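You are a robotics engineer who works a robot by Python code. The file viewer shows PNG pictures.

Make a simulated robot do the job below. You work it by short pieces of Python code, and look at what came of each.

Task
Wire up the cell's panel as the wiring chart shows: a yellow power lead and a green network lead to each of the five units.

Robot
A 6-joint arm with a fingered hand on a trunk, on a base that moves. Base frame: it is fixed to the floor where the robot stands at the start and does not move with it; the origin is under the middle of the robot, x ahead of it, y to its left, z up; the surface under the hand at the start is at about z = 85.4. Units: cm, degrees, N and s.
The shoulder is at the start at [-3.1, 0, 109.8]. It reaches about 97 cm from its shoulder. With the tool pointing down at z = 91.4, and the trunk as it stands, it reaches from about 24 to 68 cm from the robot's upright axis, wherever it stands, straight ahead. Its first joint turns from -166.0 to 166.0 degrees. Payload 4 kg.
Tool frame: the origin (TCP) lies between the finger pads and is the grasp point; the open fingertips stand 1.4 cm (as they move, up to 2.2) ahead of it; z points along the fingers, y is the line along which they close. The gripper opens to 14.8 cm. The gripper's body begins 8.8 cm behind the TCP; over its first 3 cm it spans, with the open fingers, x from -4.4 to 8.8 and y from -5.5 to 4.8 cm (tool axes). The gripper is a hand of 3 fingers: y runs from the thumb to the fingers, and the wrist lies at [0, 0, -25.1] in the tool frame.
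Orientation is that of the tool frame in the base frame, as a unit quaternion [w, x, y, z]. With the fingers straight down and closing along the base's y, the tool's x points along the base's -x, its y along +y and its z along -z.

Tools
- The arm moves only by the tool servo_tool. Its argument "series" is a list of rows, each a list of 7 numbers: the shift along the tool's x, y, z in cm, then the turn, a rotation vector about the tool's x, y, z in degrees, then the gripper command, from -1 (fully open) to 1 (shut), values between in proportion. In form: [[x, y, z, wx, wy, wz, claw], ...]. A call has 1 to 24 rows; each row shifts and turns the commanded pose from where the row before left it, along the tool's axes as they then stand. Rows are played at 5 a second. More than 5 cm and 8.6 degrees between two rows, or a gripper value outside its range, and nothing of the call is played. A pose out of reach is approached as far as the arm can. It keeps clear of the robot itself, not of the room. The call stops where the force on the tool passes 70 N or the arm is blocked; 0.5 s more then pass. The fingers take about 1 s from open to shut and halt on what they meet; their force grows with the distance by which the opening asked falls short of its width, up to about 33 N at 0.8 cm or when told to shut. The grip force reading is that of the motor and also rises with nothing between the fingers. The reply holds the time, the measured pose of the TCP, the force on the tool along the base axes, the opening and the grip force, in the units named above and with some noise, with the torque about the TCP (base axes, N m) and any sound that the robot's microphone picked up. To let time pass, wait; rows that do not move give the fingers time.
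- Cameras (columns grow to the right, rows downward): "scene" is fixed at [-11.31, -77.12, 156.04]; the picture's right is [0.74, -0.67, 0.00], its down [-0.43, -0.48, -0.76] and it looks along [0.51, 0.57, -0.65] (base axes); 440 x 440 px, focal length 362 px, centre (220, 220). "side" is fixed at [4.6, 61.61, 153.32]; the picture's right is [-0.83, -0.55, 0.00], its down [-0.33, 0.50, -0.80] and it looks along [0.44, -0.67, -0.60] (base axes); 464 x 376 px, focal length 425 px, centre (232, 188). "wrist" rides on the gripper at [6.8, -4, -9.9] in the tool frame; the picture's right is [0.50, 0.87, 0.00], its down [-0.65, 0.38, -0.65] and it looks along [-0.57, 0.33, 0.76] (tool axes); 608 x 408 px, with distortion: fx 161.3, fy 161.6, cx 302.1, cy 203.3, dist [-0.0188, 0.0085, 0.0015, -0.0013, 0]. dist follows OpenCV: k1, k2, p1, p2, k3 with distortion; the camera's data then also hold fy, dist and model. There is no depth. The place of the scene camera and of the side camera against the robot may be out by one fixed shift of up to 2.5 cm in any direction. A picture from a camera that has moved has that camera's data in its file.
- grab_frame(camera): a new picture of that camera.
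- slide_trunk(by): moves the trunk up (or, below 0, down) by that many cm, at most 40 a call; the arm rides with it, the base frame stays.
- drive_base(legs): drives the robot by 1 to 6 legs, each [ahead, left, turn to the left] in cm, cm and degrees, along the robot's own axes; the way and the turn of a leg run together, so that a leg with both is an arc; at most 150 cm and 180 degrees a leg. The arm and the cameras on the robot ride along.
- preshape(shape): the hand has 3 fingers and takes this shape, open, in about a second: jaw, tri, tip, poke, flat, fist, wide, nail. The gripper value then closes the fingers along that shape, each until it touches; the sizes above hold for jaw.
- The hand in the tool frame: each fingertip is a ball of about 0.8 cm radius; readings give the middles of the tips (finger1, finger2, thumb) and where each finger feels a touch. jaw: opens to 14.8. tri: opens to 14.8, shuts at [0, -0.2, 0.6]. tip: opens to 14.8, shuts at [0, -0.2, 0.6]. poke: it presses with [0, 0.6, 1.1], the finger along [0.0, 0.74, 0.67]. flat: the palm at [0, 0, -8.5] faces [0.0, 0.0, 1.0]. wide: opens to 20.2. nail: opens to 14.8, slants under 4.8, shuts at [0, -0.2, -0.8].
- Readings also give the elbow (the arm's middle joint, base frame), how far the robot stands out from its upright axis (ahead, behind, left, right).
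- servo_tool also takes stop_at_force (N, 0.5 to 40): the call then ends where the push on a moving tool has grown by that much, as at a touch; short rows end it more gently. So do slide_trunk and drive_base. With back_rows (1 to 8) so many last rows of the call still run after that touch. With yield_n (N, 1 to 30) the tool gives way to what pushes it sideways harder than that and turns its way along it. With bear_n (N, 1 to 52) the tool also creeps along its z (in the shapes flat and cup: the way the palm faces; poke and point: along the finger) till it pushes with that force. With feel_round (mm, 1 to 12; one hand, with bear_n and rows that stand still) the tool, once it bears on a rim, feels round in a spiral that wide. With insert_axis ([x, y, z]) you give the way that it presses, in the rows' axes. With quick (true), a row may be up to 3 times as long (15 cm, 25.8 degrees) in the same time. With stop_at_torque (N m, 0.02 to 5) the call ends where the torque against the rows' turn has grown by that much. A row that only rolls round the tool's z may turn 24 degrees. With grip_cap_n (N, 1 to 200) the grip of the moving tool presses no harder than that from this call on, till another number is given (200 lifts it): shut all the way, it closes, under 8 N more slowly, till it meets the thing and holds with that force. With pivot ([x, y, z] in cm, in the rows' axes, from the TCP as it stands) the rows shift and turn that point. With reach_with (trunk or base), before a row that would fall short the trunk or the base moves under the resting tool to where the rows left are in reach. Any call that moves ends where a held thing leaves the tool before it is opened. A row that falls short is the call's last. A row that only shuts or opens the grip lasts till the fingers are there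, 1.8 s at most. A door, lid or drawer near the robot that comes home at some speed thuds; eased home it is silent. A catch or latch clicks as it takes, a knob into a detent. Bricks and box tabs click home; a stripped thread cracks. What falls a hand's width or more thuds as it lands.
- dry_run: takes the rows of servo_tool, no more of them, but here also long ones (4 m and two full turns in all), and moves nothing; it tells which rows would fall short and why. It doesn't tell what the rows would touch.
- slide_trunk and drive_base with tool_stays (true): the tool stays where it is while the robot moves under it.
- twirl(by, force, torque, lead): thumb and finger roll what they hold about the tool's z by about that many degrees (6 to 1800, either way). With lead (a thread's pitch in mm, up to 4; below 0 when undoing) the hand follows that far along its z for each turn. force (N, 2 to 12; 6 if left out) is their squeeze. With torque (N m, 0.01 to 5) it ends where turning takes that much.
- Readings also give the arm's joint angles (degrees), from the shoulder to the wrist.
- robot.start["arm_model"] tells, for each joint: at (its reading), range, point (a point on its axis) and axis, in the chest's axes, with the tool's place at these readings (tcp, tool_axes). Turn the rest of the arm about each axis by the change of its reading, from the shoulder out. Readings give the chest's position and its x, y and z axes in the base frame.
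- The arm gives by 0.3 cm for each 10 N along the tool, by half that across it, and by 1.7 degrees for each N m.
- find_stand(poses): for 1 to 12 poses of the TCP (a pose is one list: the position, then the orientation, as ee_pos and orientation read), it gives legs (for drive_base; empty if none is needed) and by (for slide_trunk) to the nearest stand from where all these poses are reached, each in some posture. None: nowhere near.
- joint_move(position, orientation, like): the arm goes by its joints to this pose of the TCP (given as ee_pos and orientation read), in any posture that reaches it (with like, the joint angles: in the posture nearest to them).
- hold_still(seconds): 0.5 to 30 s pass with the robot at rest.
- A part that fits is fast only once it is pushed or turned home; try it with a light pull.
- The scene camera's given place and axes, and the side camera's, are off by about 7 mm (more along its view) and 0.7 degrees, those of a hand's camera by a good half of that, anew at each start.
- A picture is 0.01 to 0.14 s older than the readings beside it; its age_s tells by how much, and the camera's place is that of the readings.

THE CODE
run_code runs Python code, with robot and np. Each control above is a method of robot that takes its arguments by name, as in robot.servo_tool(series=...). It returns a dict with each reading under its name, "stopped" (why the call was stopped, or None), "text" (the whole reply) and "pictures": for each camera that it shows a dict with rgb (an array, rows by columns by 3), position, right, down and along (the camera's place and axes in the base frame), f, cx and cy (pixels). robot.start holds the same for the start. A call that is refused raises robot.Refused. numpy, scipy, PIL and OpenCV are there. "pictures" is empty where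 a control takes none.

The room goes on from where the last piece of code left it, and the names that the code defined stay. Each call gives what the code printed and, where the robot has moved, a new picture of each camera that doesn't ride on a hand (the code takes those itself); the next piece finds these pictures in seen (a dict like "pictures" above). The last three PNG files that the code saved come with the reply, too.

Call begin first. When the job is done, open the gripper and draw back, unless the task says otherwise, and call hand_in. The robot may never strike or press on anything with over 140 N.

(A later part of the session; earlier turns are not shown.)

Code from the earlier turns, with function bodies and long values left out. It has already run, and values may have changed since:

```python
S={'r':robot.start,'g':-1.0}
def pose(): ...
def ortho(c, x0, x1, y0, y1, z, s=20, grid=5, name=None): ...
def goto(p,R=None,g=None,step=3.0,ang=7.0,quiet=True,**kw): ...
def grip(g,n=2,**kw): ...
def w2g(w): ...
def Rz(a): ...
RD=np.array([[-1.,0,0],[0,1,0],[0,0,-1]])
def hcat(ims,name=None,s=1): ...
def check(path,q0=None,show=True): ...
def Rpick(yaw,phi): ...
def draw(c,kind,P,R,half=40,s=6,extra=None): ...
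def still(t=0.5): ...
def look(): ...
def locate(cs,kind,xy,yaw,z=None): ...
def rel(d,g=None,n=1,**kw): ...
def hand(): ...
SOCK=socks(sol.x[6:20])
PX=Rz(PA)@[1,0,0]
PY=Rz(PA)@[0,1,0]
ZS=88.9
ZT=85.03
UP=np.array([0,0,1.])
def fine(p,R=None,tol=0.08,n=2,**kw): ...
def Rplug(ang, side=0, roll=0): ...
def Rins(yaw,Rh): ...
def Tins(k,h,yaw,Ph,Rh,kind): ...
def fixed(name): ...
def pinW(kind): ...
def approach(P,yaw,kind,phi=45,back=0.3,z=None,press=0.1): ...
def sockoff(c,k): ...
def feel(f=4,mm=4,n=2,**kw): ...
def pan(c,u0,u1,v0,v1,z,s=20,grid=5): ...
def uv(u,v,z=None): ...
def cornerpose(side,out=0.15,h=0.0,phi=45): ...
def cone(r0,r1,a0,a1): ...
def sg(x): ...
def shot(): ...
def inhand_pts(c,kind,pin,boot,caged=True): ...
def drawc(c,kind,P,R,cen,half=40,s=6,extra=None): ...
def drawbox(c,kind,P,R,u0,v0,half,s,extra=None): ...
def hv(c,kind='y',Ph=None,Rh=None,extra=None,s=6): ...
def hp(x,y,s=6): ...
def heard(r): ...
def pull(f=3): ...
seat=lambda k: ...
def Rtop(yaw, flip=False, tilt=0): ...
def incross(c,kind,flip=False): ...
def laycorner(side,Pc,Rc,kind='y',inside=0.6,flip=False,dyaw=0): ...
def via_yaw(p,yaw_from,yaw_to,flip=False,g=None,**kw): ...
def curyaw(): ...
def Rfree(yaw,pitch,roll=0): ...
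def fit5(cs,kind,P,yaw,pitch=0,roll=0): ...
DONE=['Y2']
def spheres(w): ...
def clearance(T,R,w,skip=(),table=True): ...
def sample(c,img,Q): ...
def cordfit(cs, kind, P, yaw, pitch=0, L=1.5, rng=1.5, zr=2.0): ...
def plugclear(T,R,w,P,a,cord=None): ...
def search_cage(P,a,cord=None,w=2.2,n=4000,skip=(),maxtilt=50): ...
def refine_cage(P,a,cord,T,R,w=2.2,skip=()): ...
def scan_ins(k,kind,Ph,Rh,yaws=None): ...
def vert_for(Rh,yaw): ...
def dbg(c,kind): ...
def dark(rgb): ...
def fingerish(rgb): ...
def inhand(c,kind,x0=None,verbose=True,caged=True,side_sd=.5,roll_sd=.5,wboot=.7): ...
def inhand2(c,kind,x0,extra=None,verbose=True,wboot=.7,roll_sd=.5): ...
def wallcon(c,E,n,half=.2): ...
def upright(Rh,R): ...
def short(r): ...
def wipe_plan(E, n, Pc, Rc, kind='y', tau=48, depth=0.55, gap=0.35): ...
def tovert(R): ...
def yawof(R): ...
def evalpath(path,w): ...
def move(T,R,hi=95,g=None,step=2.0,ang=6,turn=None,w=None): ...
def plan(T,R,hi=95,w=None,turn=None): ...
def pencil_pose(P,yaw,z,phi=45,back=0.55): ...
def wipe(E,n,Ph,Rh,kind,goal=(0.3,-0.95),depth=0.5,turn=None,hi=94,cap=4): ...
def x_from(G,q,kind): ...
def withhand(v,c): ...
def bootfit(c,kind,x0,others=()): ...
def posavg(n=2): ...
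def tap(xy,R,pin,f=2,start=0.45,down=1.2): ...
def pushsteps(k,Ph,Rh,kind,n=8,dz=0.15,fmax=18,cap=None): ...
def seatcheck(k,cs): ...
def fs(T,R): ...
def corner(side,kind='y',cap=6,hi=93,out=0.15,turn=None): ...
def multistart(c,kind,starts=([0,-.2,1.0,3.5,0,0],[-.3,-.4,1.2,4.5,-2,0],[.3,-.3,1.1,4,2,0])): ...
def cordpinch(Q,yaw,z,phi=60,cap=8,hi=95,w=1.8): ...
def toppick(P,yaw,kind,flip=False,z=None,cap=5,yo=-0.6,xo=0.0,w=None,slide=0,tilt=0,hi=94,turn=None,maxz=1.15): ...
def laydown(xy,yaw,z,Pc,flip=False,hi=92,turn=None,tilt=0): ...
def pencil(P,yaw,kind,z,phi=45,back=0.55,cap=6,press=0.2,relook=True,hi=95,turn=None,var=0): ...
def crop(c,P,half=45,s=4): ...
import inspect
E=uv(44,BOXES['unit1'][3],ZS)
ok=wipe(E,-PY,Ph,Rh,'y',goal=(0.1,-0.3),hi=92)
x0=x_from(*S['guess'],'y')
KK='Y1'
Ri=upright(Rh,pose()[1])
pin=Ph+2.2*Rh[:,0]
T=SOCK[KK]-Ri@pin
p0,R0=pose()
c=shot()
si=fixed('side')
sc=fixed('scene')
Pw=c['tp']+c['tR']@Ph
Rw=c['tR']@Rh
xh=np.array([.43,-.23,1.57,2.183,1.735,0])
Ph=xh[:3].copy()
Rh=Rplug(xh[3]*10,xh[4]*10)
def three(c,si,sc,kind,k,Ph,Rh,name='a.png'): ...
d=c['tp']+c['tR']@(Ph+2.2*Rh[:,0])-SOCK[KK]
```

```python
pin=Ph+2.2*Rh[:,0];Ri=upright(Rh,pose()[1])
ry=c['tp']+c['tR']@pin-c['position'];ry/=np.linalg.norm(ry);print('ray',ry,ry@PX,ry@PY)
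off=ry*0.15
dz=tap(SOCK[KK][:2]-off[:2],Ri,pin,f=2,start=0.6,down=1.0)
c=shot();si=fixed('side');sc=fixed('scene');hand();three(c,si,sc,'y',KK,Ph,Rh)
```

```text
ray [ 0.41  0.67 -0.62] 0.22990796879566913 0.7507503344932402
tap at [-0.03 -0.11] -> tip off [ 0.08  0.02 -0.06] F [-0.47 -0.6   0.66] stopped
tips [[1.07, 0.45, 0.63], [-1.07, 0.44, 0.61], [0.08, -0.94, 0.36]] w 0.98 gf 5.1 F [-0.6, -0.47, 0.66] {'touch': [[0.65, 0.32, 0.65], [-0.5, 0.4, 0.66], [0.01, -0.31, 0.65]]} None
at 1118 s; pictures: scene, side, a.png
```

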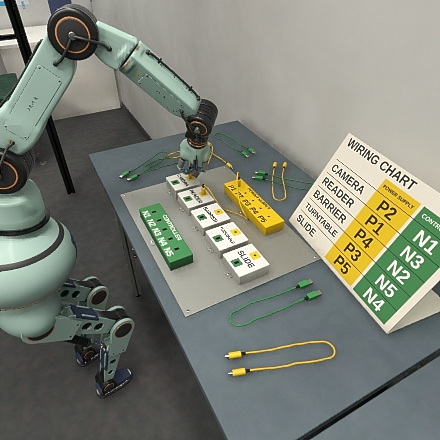

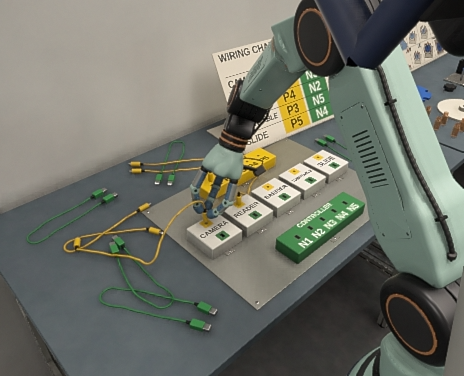

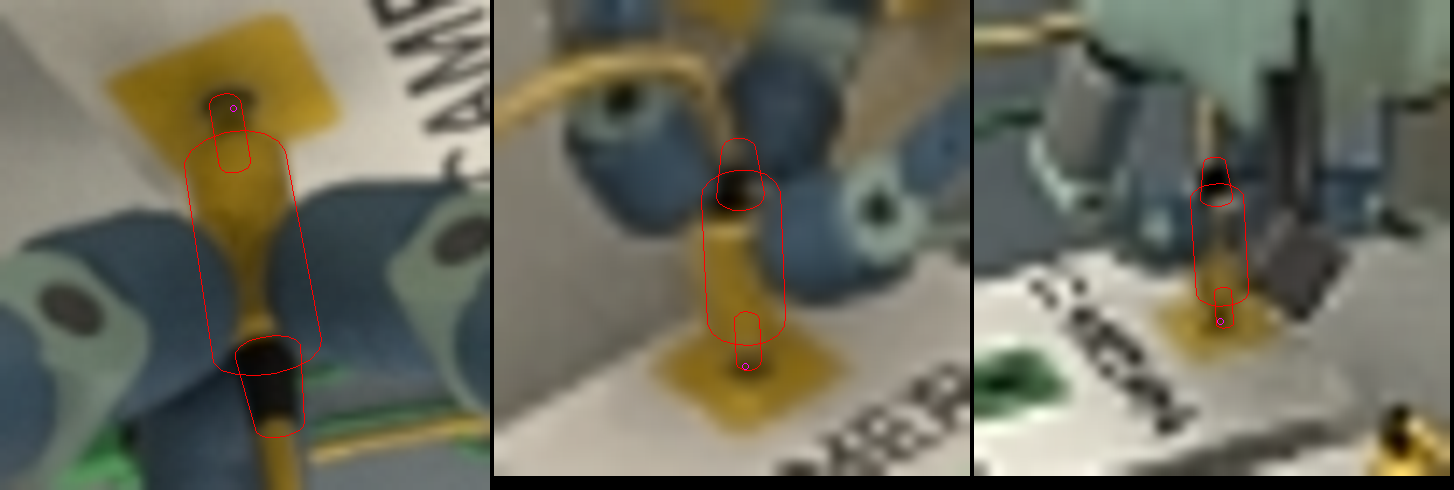

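```python
rel(-PX*.05-PY*.06)
h=pushsteps(KK,Ph,Rh,'y',n=7,dz=.2,fmax=16,cap=10)
c=shot();si=fixed('side');sc=fixed('scene');hand();three(c,si,sc,'y',KK,Ph,Rh)
```

```text
tip [-0.08 -0.29 -0.05] F [-0.45  0.35  2.07] gf 9.9 tips [ 1.11  0.54  0.56 -1.07  0.5   0.42 -0.03 -0.8   0.35] []
tip [ 0.02 -0.18 -0.25] F [-0.3  -0.26  4.06] gf 10.2 tips [ 1.11  0.54  0.56 -1.07  0.5   0.42  0.   -0.9   0.32] []
tip [ 0.02 -0.21 -0.32] F [-0.36  0.02  5.78] gf 9.6 tips [ 1.11  0.54  0.56 -1.07  0.5   0.42  0.   -0.9   0.32] []
tip [ 0.01 -0.41 -0.41] F [-0.15  0.44  8.12] gf 9.6 tips [ 1.11  0.54  0.56 -1.07  0.5   0.42  0.   -0.9   0.32] []
tip [-0.01 -0.31 -0.53] F [ 0.07 -0.02 11.65] gf 10.2 tips [ 1.04  0.5   0.48 -1.07  0.5   0.42  0.   -0.9   0.32] []
tip [-0.08 -0.3  -0.83] F [ 0.12 -0.44  8.92] gf 9.8 tips [ 1.09  0.54  0.51 -1.07  0.5   0.42  0.   -0.9   0.32] ['heard: snap']
tips [[1.09, 0.54, 0.51], [-1.07, 0.5, 0.42], [0.0, -0.9, 0.32]] w 1.07 gf 9.8 F [0.01, -0.46, 8.92] {'touch': [[0.58, 0.38, 0.65], [-0.56, 0.44, 0.55], [-0.09, -0.33, 0.55]]} None
at 1125 s; pictures: scene, side, a.png
```

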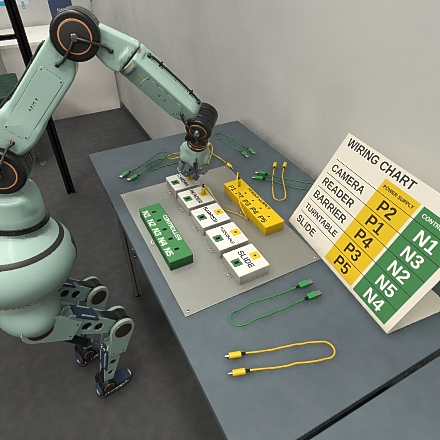

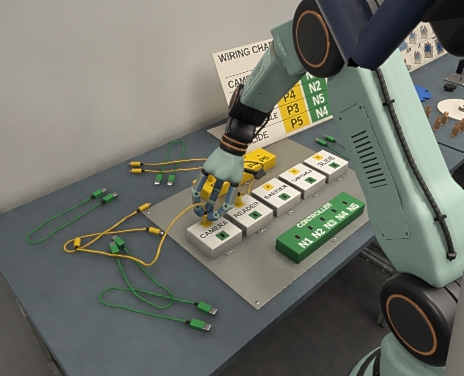

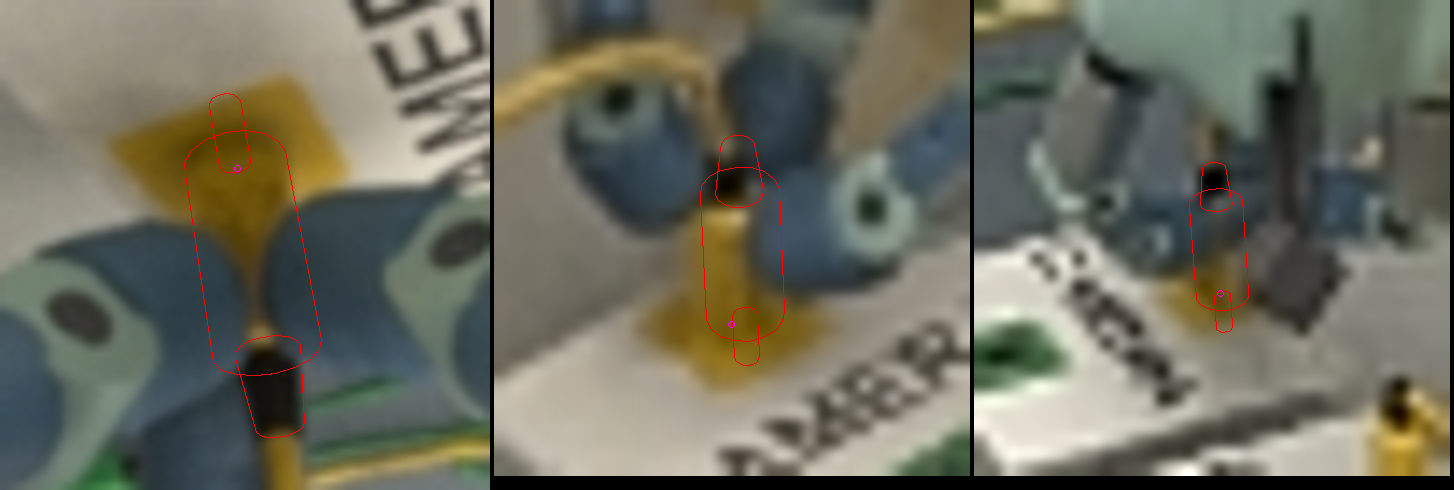

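```python
def finish(k,kind,n=3,fmax=15,wopen=2.8):
    pushsteps(k,Ph,Rh,kind,n=n,dz=.18,fmax=fmax)
    F=S['r']['mean force'][2];rel(UP*max(0,F-2)*0.028);pull(3)
    grip(w2g(wopen),3);R=pose()[1];rel(-R[:,2]*1.0+UP*1.5,None,2);rel(UP*2.5,None,2);still();c=shot();si=fixed('side');sc=fixed('scene')
    hcat(seatcheck(k,[c,si,sc]),'a.png');DONE.append(k);return c,si,sc
c,si,sc=finish(KK,'y')
ortho(si,35,90,-5,45,ZT+.5,16).save('b.png')
```

```text
tip [-0.04 -0.3  -0.97] F [-0.02 -0.05  9.65] gf 9.9 tips [ 1.09  0.54  0.51 -1.07  0.5   0.42  0.   -0.9   0.32] []
tip [-0.02 -0.29 -1.02] F [-0.75 -0.65 14.65] gf 10.2 tips [ 1.09  0.54  0.51 -1.07  0.5   0.42  0.   -0.9   0.32] []
tip [-0.04 -0.38 -1.06] F [-1.28 -0.7  17.83] gf 9.7 tips [ 1.09  0.53  0.47 -1.15  0.5   0.53 -0.01 -0.75  0.26] []
pull: dz 0.12 F [-1.79, -1.15, 3.01] [] ran
at 1133 s; pictures: scene, side, a.png, b.png
```

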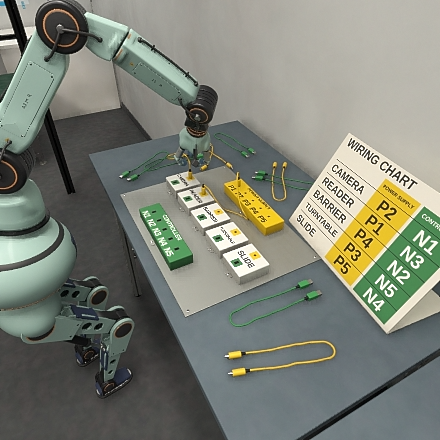

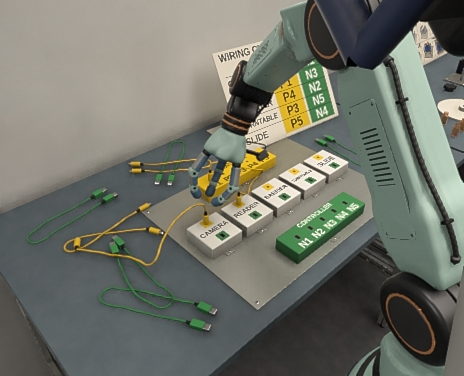

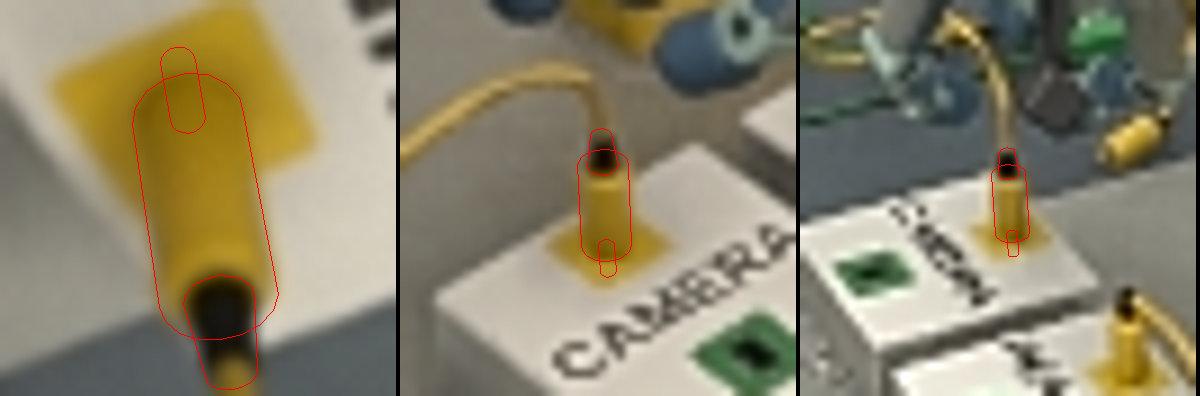

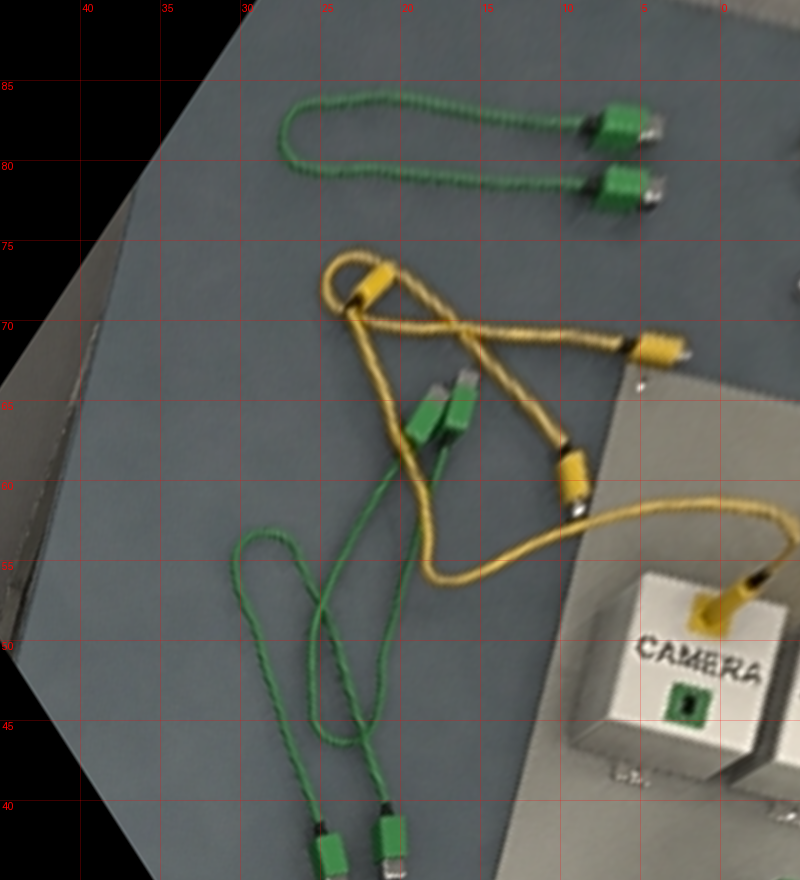

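```python
print(S['r']['joint angles'],yawof(pose()[1]))
Rv=Rpick(-45,60)
move([66,25,94],Rv,hi=97,g=w2g(8),w=8);c=look();si=fixed('side')
P,yaw=locate([c,si],'y',(72,21.7),-42,ZT)
P5,R5,a5=fit5([c,si],'y',P,yaw)
hcat([ortho(c,62,80,10,30,ZT+.4,30,grid=2),draw(c,'y',P5,R5,45,6)],'a.png')
```

```text
[31.4, 21.9, 0.0, 99.8, 36.6, 62.3, -164.2] -158.14422181780648
plug [71.86 21.94 85.63] yaw -38.8 rms 0.387
fit [71.44 21.95 86.24] uv [63.81 38.92] [-57.23 -38.01] rms 0.373
at 1139 s; pictures: scene, side, a.png
```

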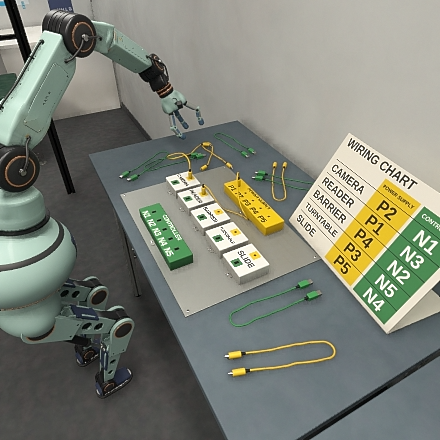

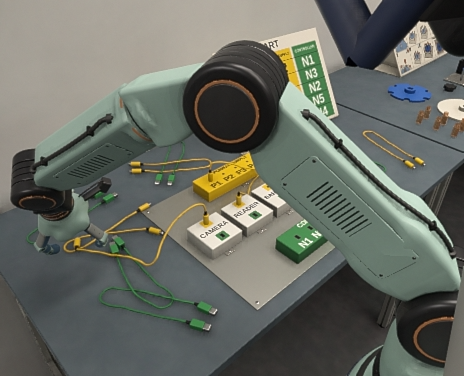

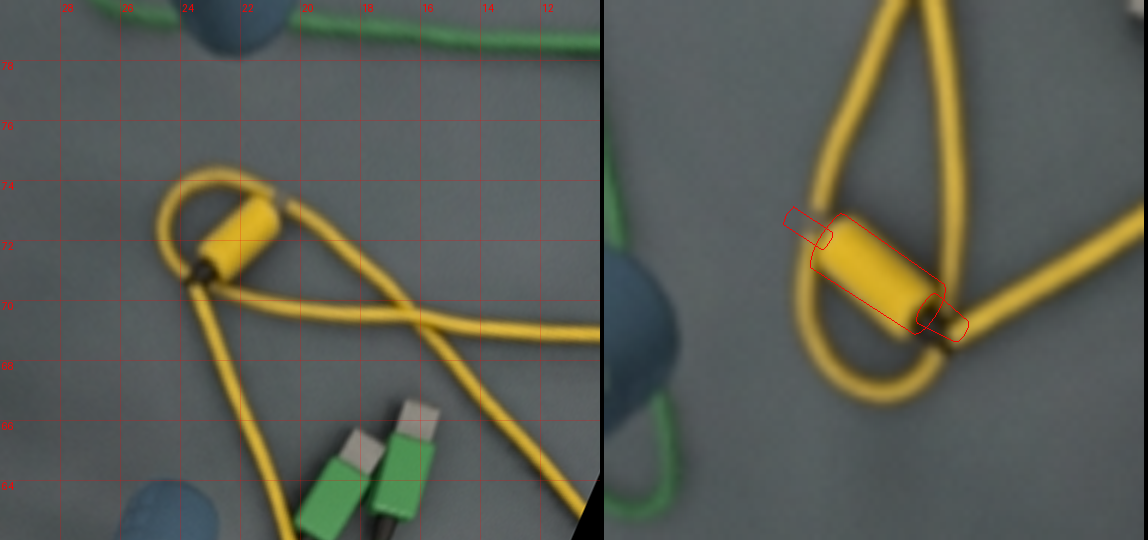

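```python
P=np.array([71.95,22.0,85.66]);yaw=-44
draw(c,'y',P,Rz(yaw),40,5).save('b.png')
ok=pencil(P,yaw,'y',ZT,back=0.45,relook=False,hi=93);print(ok)
```

```text
clear [(14.42, 'panel', 'f1.2'), (17.14, 'unit1', 'cam')]
down [1.03 1.04 2.81] None
tips [[1.12, 0.43, 0.56], [-1.06, 0.44, 0.44], [0.04, -0.49, 0.33]] w 0.64 gf 5.1 F [-0.07, 0.29, 0.14] {'touch': [[0.59, 0.44, 1.03], [-0.45, 0.46, 0.9], None]} None
True
at 1154 s; pictures: scene, side, b.png, a.png
```

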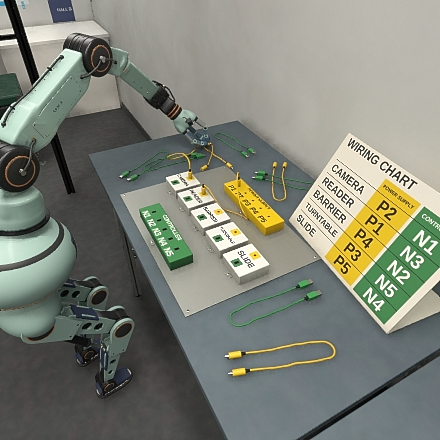

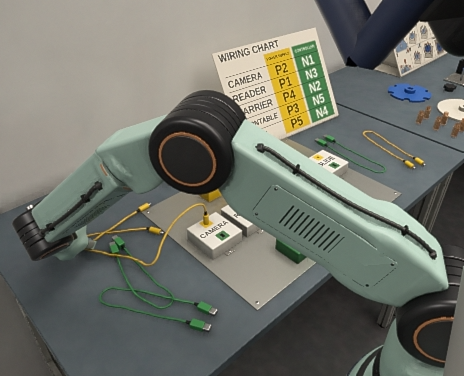

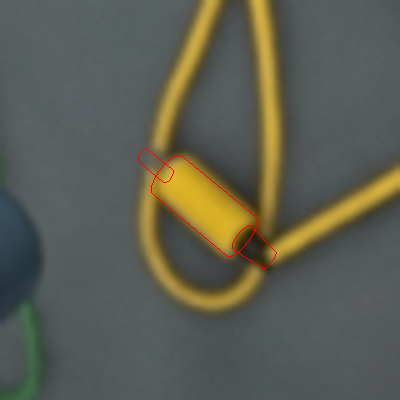

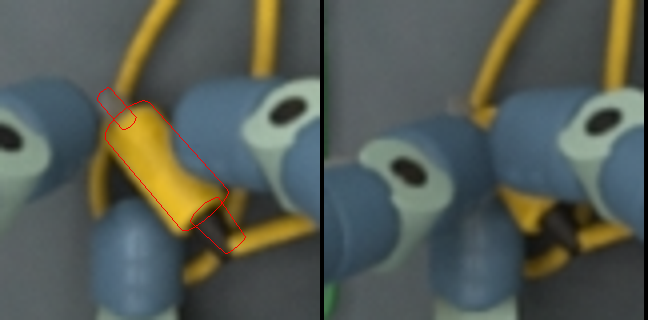

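```python
c=look();sc=fixed('scene');si=fixed('side');hand();p=pose()[0];print(p)
hcat([crop(c,p,70,4),crop(sc,p,28,10),crop(si,p,28,10)],'a.png')
```

```text
tips [[1.12, 0.43, 0.56], [-1.06, 0.44, 0.44], [0.04, -0.49, 0.33]] w 0.64 gf 5.9 F [-0.61, -0.21, -0.04] {'touch': [[0.63, 0.52, 1.05], [-0.46, 0.58, 0.87], None]} None
[71.52 22.34 87.54]
at 1158 s; pictures: scene, side, a.png
```

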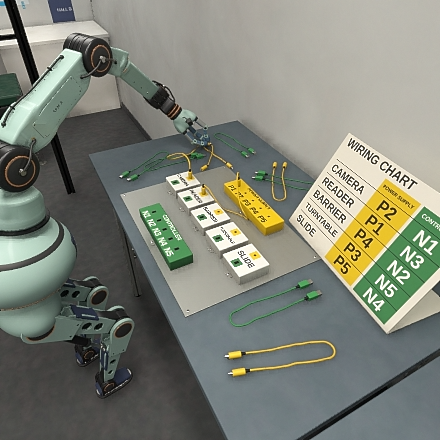

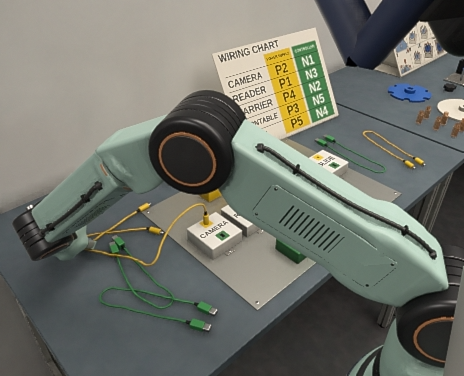

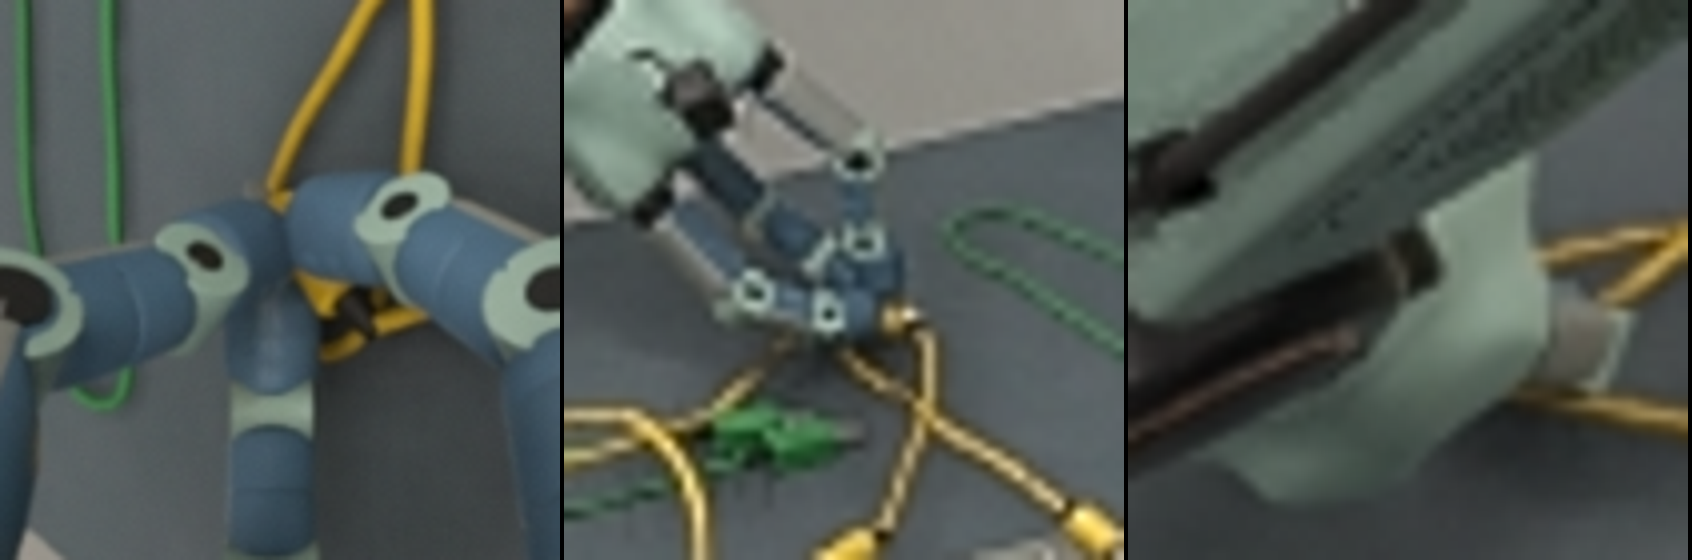

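```python
r=rel(UP*2.5,None,5);c=look();sc=fixed('scene');si=fixed('side');hand();p=pose()[0];print(p)
hcat([crop(c,p,70,4),crop(sc,p,28,10),crop(si,p,28,10)],'a.png')
```

```text
tips [[1.12, 0.43, 0.56], [-1.06, 0.44, 0.44], [0.04, -0.49, 0.33]] w 0.64 gf 6.4 F [-0.56, 0.29, -0.12] {'touch': [[0.63, 0.47, 1.0], [-0.46, 0.47, 1.05], None]} None
[71.61 22.32 90.04]
at 1163 s; pictures: scene, side, a.png
```

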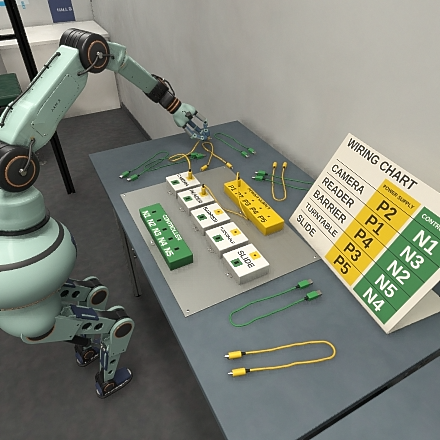

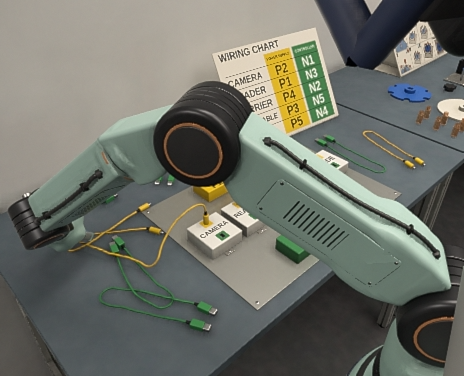

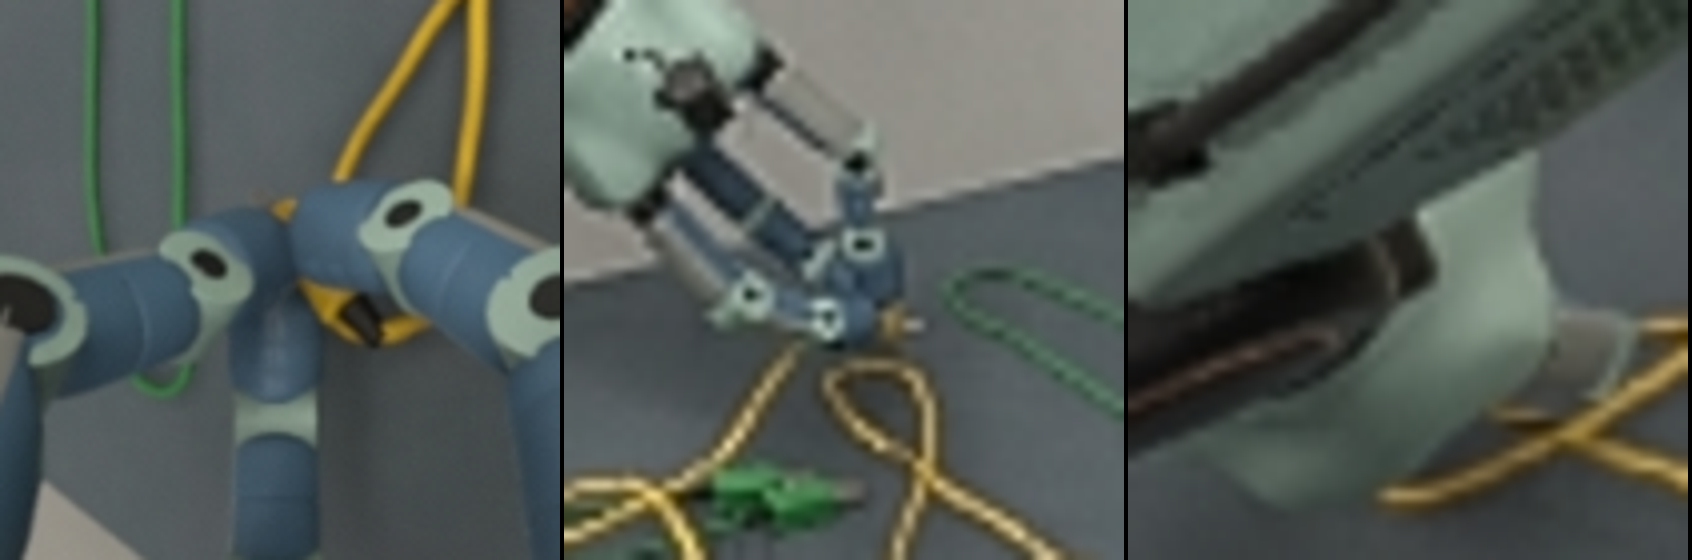

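```python
ok=corner('PL',hi=92.5);print(ok)
if ok:
    Ph,Rh,xh=multistart(S['c'],'y')
    hcat(S['ims']+[hv(S['c'],'y',Ph,Rh,s=4)],'a.png')
else: hcat(S['ims']+[hv(shot(),s=4)],'a.png')
```

```text
clear [(0.5, 'psu', 'f1.0tip'), (0.86, 'unit2', 'f1.2')]
on corner [-0.16  0.08  1.36]
sunk [-0.1  -0.03  2.  ] [None, None, [0.05, -1.29, 0.97]] [-0.4, 0.1, 1.0] None
tips [[1.09, 0.63, 0.58], [-1.16, 0.57, 0.56], [0.01, -1.51, 0.64]] w 1.27 gf 6.0 F [0.1, -0.21, 3.39] {'touch': [[0.7, 0.48, 0.4], [-0.62, 0.4, 0.42], [-0.03, -1.08, 0.89]]} None
tips [[1.1, 0.67, 0.56], [-1.1, 0.66, 0.56], [0.04, -1.21, 0.57]] w 1.2 gf 6.0 F [0.38, -0.06, -0.29] {'touch': [[0.63, 0.47, 0.53], [-0.52, 0.49, 0.39], [-0.05, -0.68, 0.76]]} None
True
in hand [ 0.49 -0.24  0.85 39.32 28.74 -0.01] rms 0.183 pri [-1.07  0.1  -0.46 -0.01  0.22  1.44] tip [ 1.55 -1.46  2.34]
at 1181 s; pictures: scene, side, a.png
```

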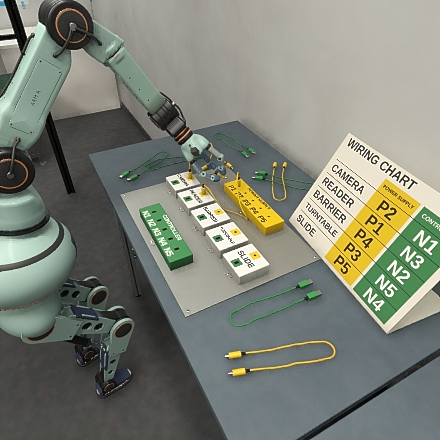

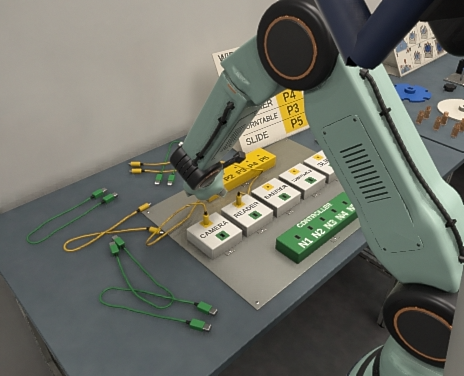

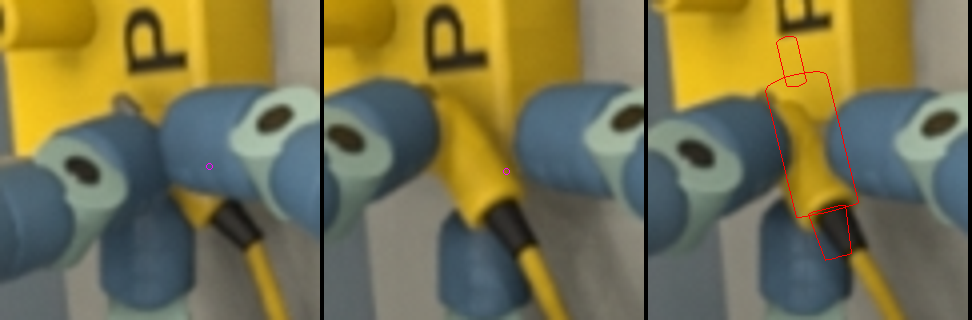

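```python
Rv=Rz(np.degrees(np.arctan2(PX[1],PX[0])))@RD
move(uv(57.5,11,93.5),Rv,hi=93.5,step=1.5,ang=5);c=look();hand()
Ph,Rh,xh=multistart(c,'y',starts=([0,-.2,.6,4.5,0,0],[0,-.2,1.0,3.5,0,0],[.3,-.3,.8,4,1,0]))
hv(c,'y',Ph,Rh).save('a.png')
```

```text
tips [[1.1, 0.67, 0.56], [-1.07, 0.63, 0.45], [0.03, -1.3, 0.45]] w 1.14 gf 6.2 F [-0.16, -0.21, -0.32] {'touch': [[0.57, 0.48, 0.52], [-0.57, 0.5, 0.44], [-0.07, -0.72, 0.77]]} None
in hand [ 0.08 -0.18  0.81 34.67  7.05  0.01] rms 0.121 pri [ 1.44  0.19  0.02  0.01 -0.02  0.35] tip [ 0.35 -1.42  2.61]
at 1186 s; pictures: scene, side, a.png
```

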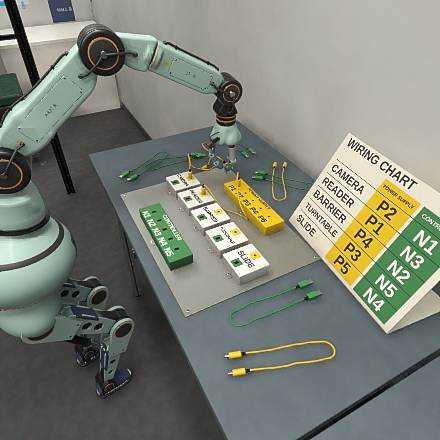

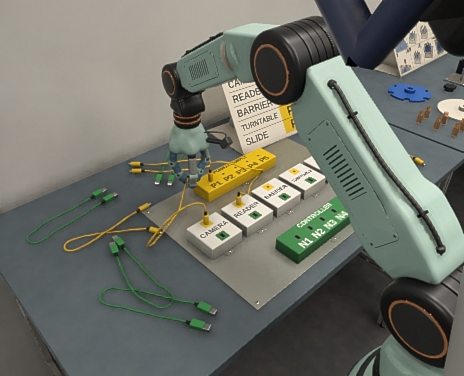

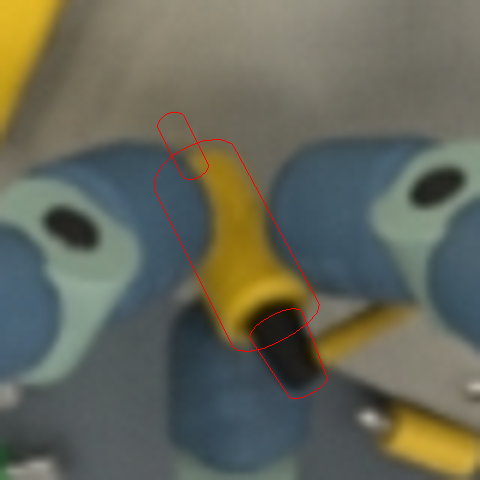

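```python
E=uv(57.5,7.65,ZS)
ok=wipe(E,-PY,Ph,Rh,'y',goal=(0.1,-0.4),hi=92.5);print(ok)
rel(PY*1.8+UP*.7,None,3)
still();c=shot();hand()
x0=x_from(*S['guess'],'y')
Ph,Rh,xh=multistart(c,'y',starts=(x0,[0,-.2,1.3,2,0,0],[0,0,.8,3,0,0]))
si=fixed('side');sc=fixed('scene')
Pw=c['tp']+c['tR']@Ph;Rw=c['tR']@Rh
hcat(S['ims']+[hv(S['c'],s=4),hv(c,'y',Ph,Rh,s=4),draw(si,'y',Pw,Rw,20,8)],'a.png')
```

```text
wipe dist 1.05 [(0.79, 'psu', 'f3.0tip'), (0.79, 'P1', 'f3.1')]
goto: err 0.40 cm 0.1 deg pos [58.33, -4.72, 92.24] F [0.0, 0.6, -0.3] w 1.14 gf 6.1 q [21.6, 36.6, 0.0, 74.2, 3.8, 60.3, -112.6] stop: None
tips [[1.18, 0.61, 0.52], [-1.12, 0.59, 0.48], [-0.03, -1.21, 0.33]] w 1.29 gf 3.5 F [0.51, 1.03, 0.08] {'touch': [[0.59, 0.43, 0.51], [-0.65, 0.43, 0.58], [0.03, -0.57, 0.6]]} None
True
tips [[1.18, 0.61, 0.52], [-1.12, 0.59, 0.48], [-0.03, -1.21, 0.33]] w 1.33 gf 4.3 F [-0.11, 0.05, -0.15] {'touch': [[0.67, 0.45, 0.44], [-0.68, 0.25, 0.43], [0.0, -0.65, 0.61]]} None
in hand [ 0.07 -0.16  0.89 23.2   7.18  0.01] rms 0.162 pri [2.52 1.26 0.86 0.01 0.16 0.36] tip [ 0.35 -1.02  2.9 ]
at 1195 s; pictures: scene, side, a.png
```

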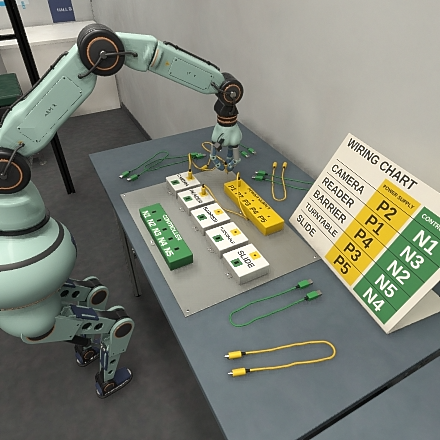

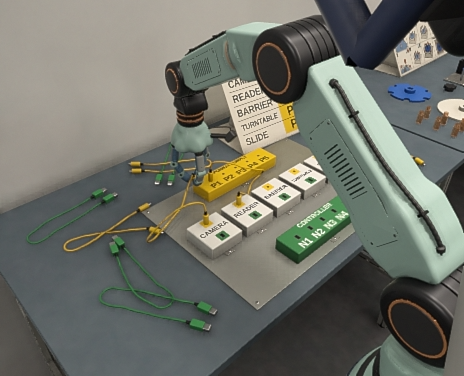

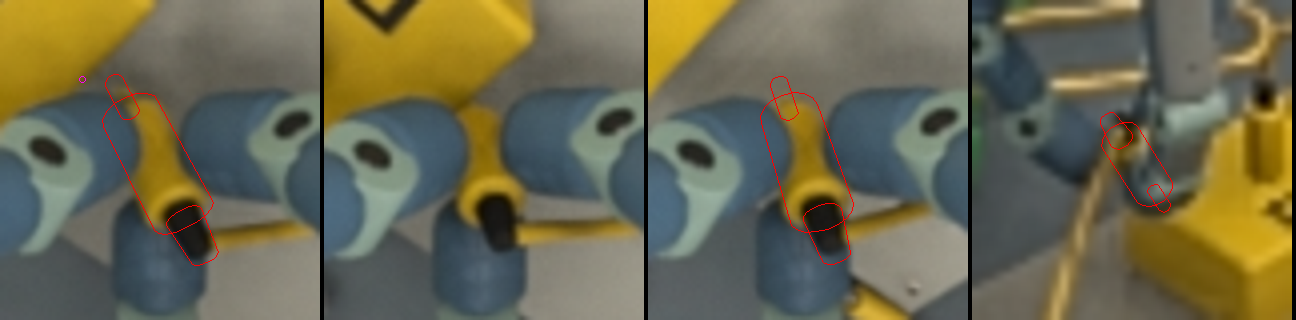

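```python
scan_ins('P2','y',Ph,Rh)
hcat([crop(c,SOCK['P2'],110,2),crop(si,SOCK['P2']+UP*2,44,5),crop(sc,SOCK['P2']+UP*2,44,5)],'a.png',1.3)
```

```text
-180 [(0.19, 'P1', 'f1.1'), (0.32, 'psu', 'f3.0tip')] [ 33.  30.   0.  95.  27.  26. -56.] 0.00
-150 [(0.32, 'psu', 'f3.0tip'), (1.05, 'P1', 'f1.0')] [ 38.  34.   0.  87.  39.  41. -96.] 0.00
-120 [(0.32, 'psu', 'f3.0tip'), (2.07, 'P1', 'f1.0tip')] [  40.   42.    0.   73.   36.   60. -120.] 0.00
-90 [(0.32, 'psu', 'f3.0tip'), (2.1, 'P1', 'f2.0')] [  39.   52.    0.   53.   29.   79. -139.] 0.00
-60 [(0.32, 'psu', 'f3.0tip'), (1.33, 'P1', 'f2.0')] [  37.   67.    0.   22.   21.  103. -158.] 0.00
-30 [(0.32, 'psu', 'f3.0tip'), (0.96, 'P1', 'f2.0')] [  33.   71.    0.   12.   11.  109. -183.] 1.48
0 [(0.32, 'psu', 'f3.0tip'), (1.29, 'P1', 'f2.1')] [ 29.  70.   0.  12.  -1. 109. 149.] 1.56
30 [(0.32, 'psu', 'f3.0tip'), (1.45, 'P1', 'f3.1')] [ 25.  70.   0.  12. -11. 108. 122.] 0.04
60 [(-0.47, 'P1', 'f3.1'), (0.32, 'psu', 'f3.0tip')] [ 22.  51.   0.  51. -19.  80. 102.] 0.00
90 [(-0.87, 'P1', 'f3.1'), (0.32, 'psu', 'f3.0tip')] [ 21.  41.   0.  71. -24.  59.  81.] 0.00
120 [(0.32, 'psu', 'f3.0tip'), (1.19, 'P1', 'f3.1')] [ 23.  34.   0.  86. -25.  39.  54.] 0.00
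150 [(0.32, 'psu', 'f3.0tip'), (0.66, 'P1', 'f1.1')] [27. 30.  0. 94. -9. 25. 10.] 0.00
at 1195 s; pictures: a.png
```

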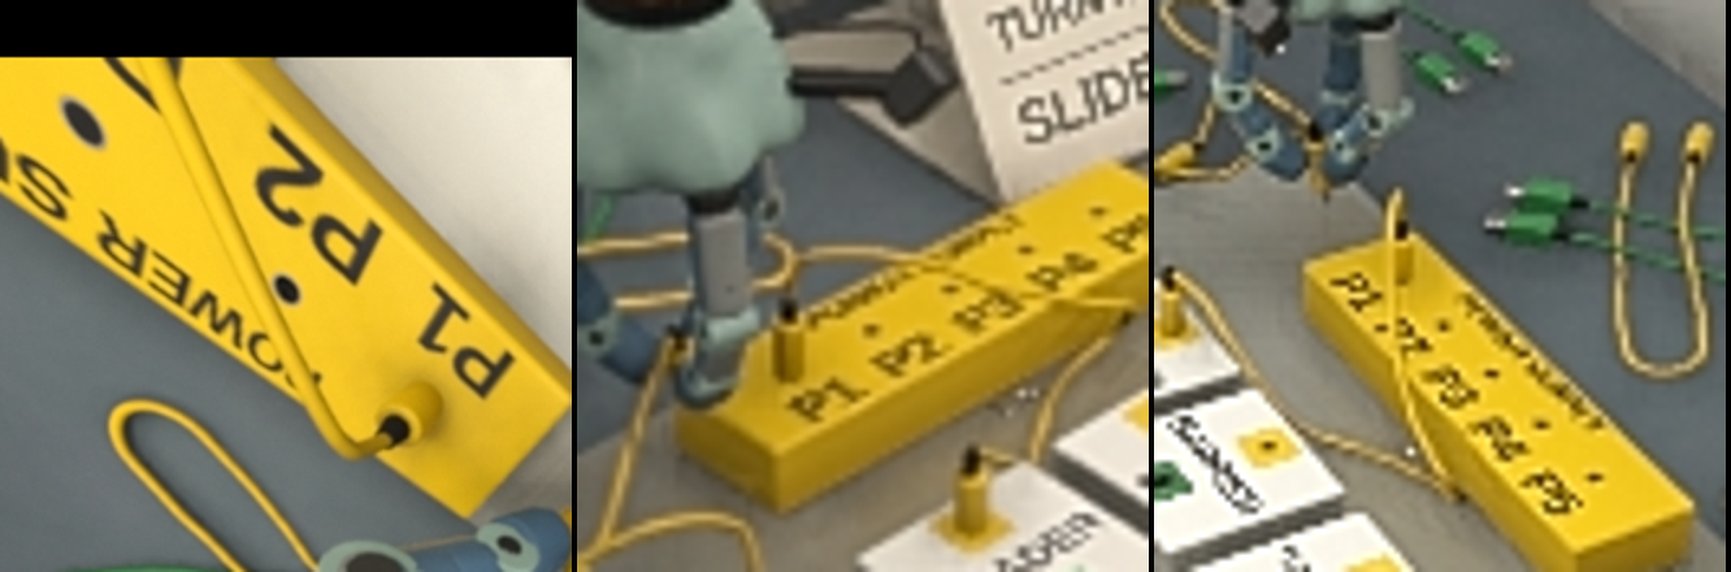

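```python
KK='P2';grip(1,1,grip_cap_n=5)
T,Ri=Tins(KK,0,-112,Ph,Rh,'y');pin=Ph+2.2*Rh[:,0]
path=[(pose()[0]*[1,1,0]+UP*98,pose()[1]),(T+PX*1.2+UP*6,Ri),(T+PX*1.2+UP*2,Ri),(T+UP*1.0,Ri)]
print(check(path))
for p_,R_ in path: goto(p_,R_,step=1.5,ang=5)
fine(T+UP*0.6,Ri,n=1,stop_at_force=3);still();hand()
c=shot();si=fixed('side');sc=fixed('scene');three(c,si,sc,'y',KK,Ph,Rh)
```

```text
[58.2 -4.4 98. ] [  22.   32.    0.   72.    4.   67. -113.] margin 48 err 0.00 j6min 67
[ 57.9 -15.3  98. ] [  40.   42.    0.   61.   32.   74. -120.] margin 41 err 0.00 j6min 69
[ 57.9 -15.3  94. ] [  40.   44.    0.   63.   33.   69. -122.] margin 46 err 0.00 j6min 69
[ 56.7 -15.   93. ] [  40.   43.    0.   68.   33.   67. -124.] margin 48 err 0.00 j6min 67
True
tips [[1.18, 0.61, 0.52], [-1.12, 0.59, 0.48], [0.0, -1.26, 0.49]] w 1.25 gf 4.7 F [0.05, 0.17, -0.03] {'touch': [[0.6, 0.37, 0.54], [-0.61, 0.27, 0.5], [-0.04, -0.6, 0.65]]} None
at 1203 s; pictures: scene, side, a.png
```

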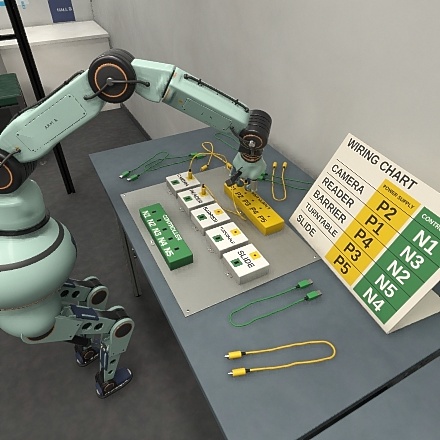

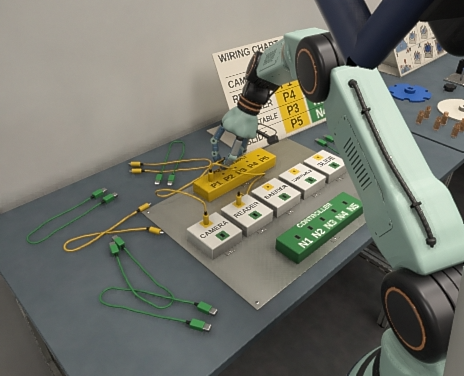

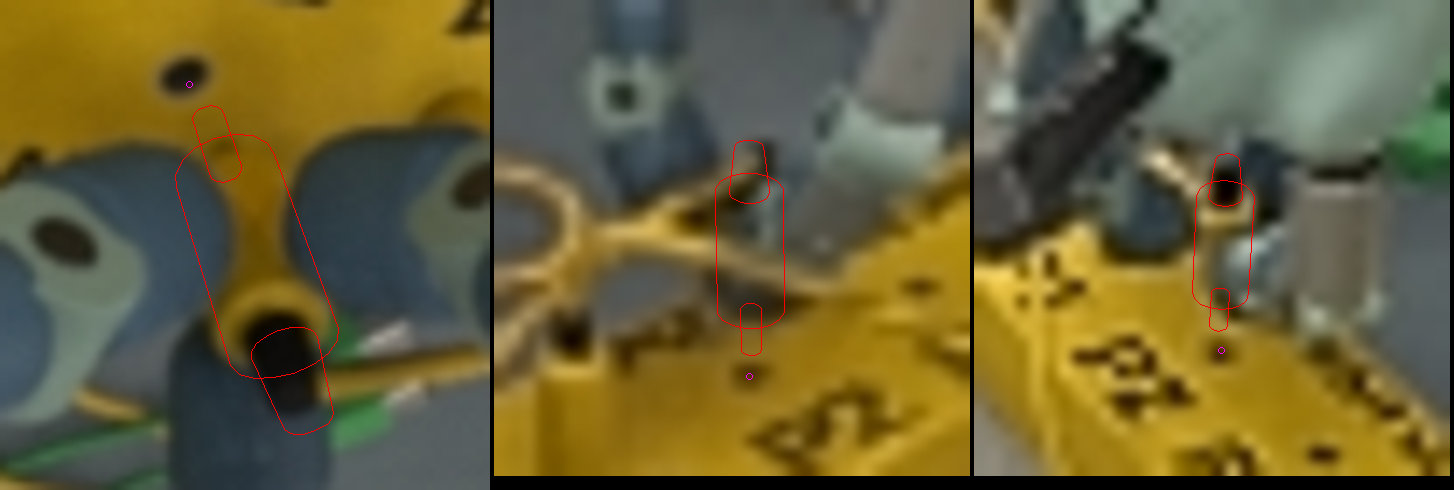

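```python
def touchavg(n=6):
    t=[];tp=[]
    for i in range(n):
        r=still();
        if r.get('touch') and all(r['touch']): t.append(r['touch']);tp.append(r['fingertips'])
    return np.mean(t,0),np.mean(tp,0)
tc,tp_=touchavg();print(tc,tp_)
c=shot()
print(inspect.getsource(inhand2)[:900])
hcat([hv(c,s=10)],'a.png')
```

```text
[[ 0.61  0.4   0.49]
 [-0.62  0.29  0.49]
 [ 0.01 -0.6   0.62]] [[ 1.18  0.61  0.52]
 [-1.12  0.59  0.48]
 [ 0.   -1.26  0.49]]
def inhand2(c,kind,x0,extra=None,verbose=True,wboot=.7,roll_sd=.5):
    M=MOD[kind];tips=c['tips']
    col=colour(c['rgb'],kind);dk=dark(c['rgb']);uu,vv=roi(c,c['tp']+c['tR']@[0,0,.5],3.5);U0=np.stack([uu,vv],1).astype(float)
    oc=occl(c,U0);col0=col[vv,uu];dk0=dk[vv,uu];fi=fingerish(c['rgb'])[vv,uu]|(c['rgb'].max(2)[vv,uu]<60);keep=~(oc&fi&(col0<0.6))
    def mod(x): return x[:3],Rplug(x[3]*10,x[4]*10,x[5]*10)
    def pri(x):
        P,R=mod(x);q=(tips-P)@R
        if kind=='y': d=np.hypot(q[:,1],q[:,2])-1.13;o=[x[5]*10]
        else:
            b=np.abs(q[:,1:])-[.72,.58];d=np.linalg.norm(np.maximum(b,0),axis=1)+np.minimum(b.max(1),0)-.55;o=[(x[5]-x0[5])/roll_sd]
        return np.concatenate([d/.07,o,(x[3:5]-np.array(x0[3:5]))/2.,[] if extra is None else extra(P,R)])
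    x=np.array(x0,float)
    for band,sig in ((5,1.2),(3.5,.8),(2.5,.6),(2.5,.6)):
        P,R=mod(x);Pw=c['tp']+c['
at 1206 s; pictures: scene, side, a.png
```

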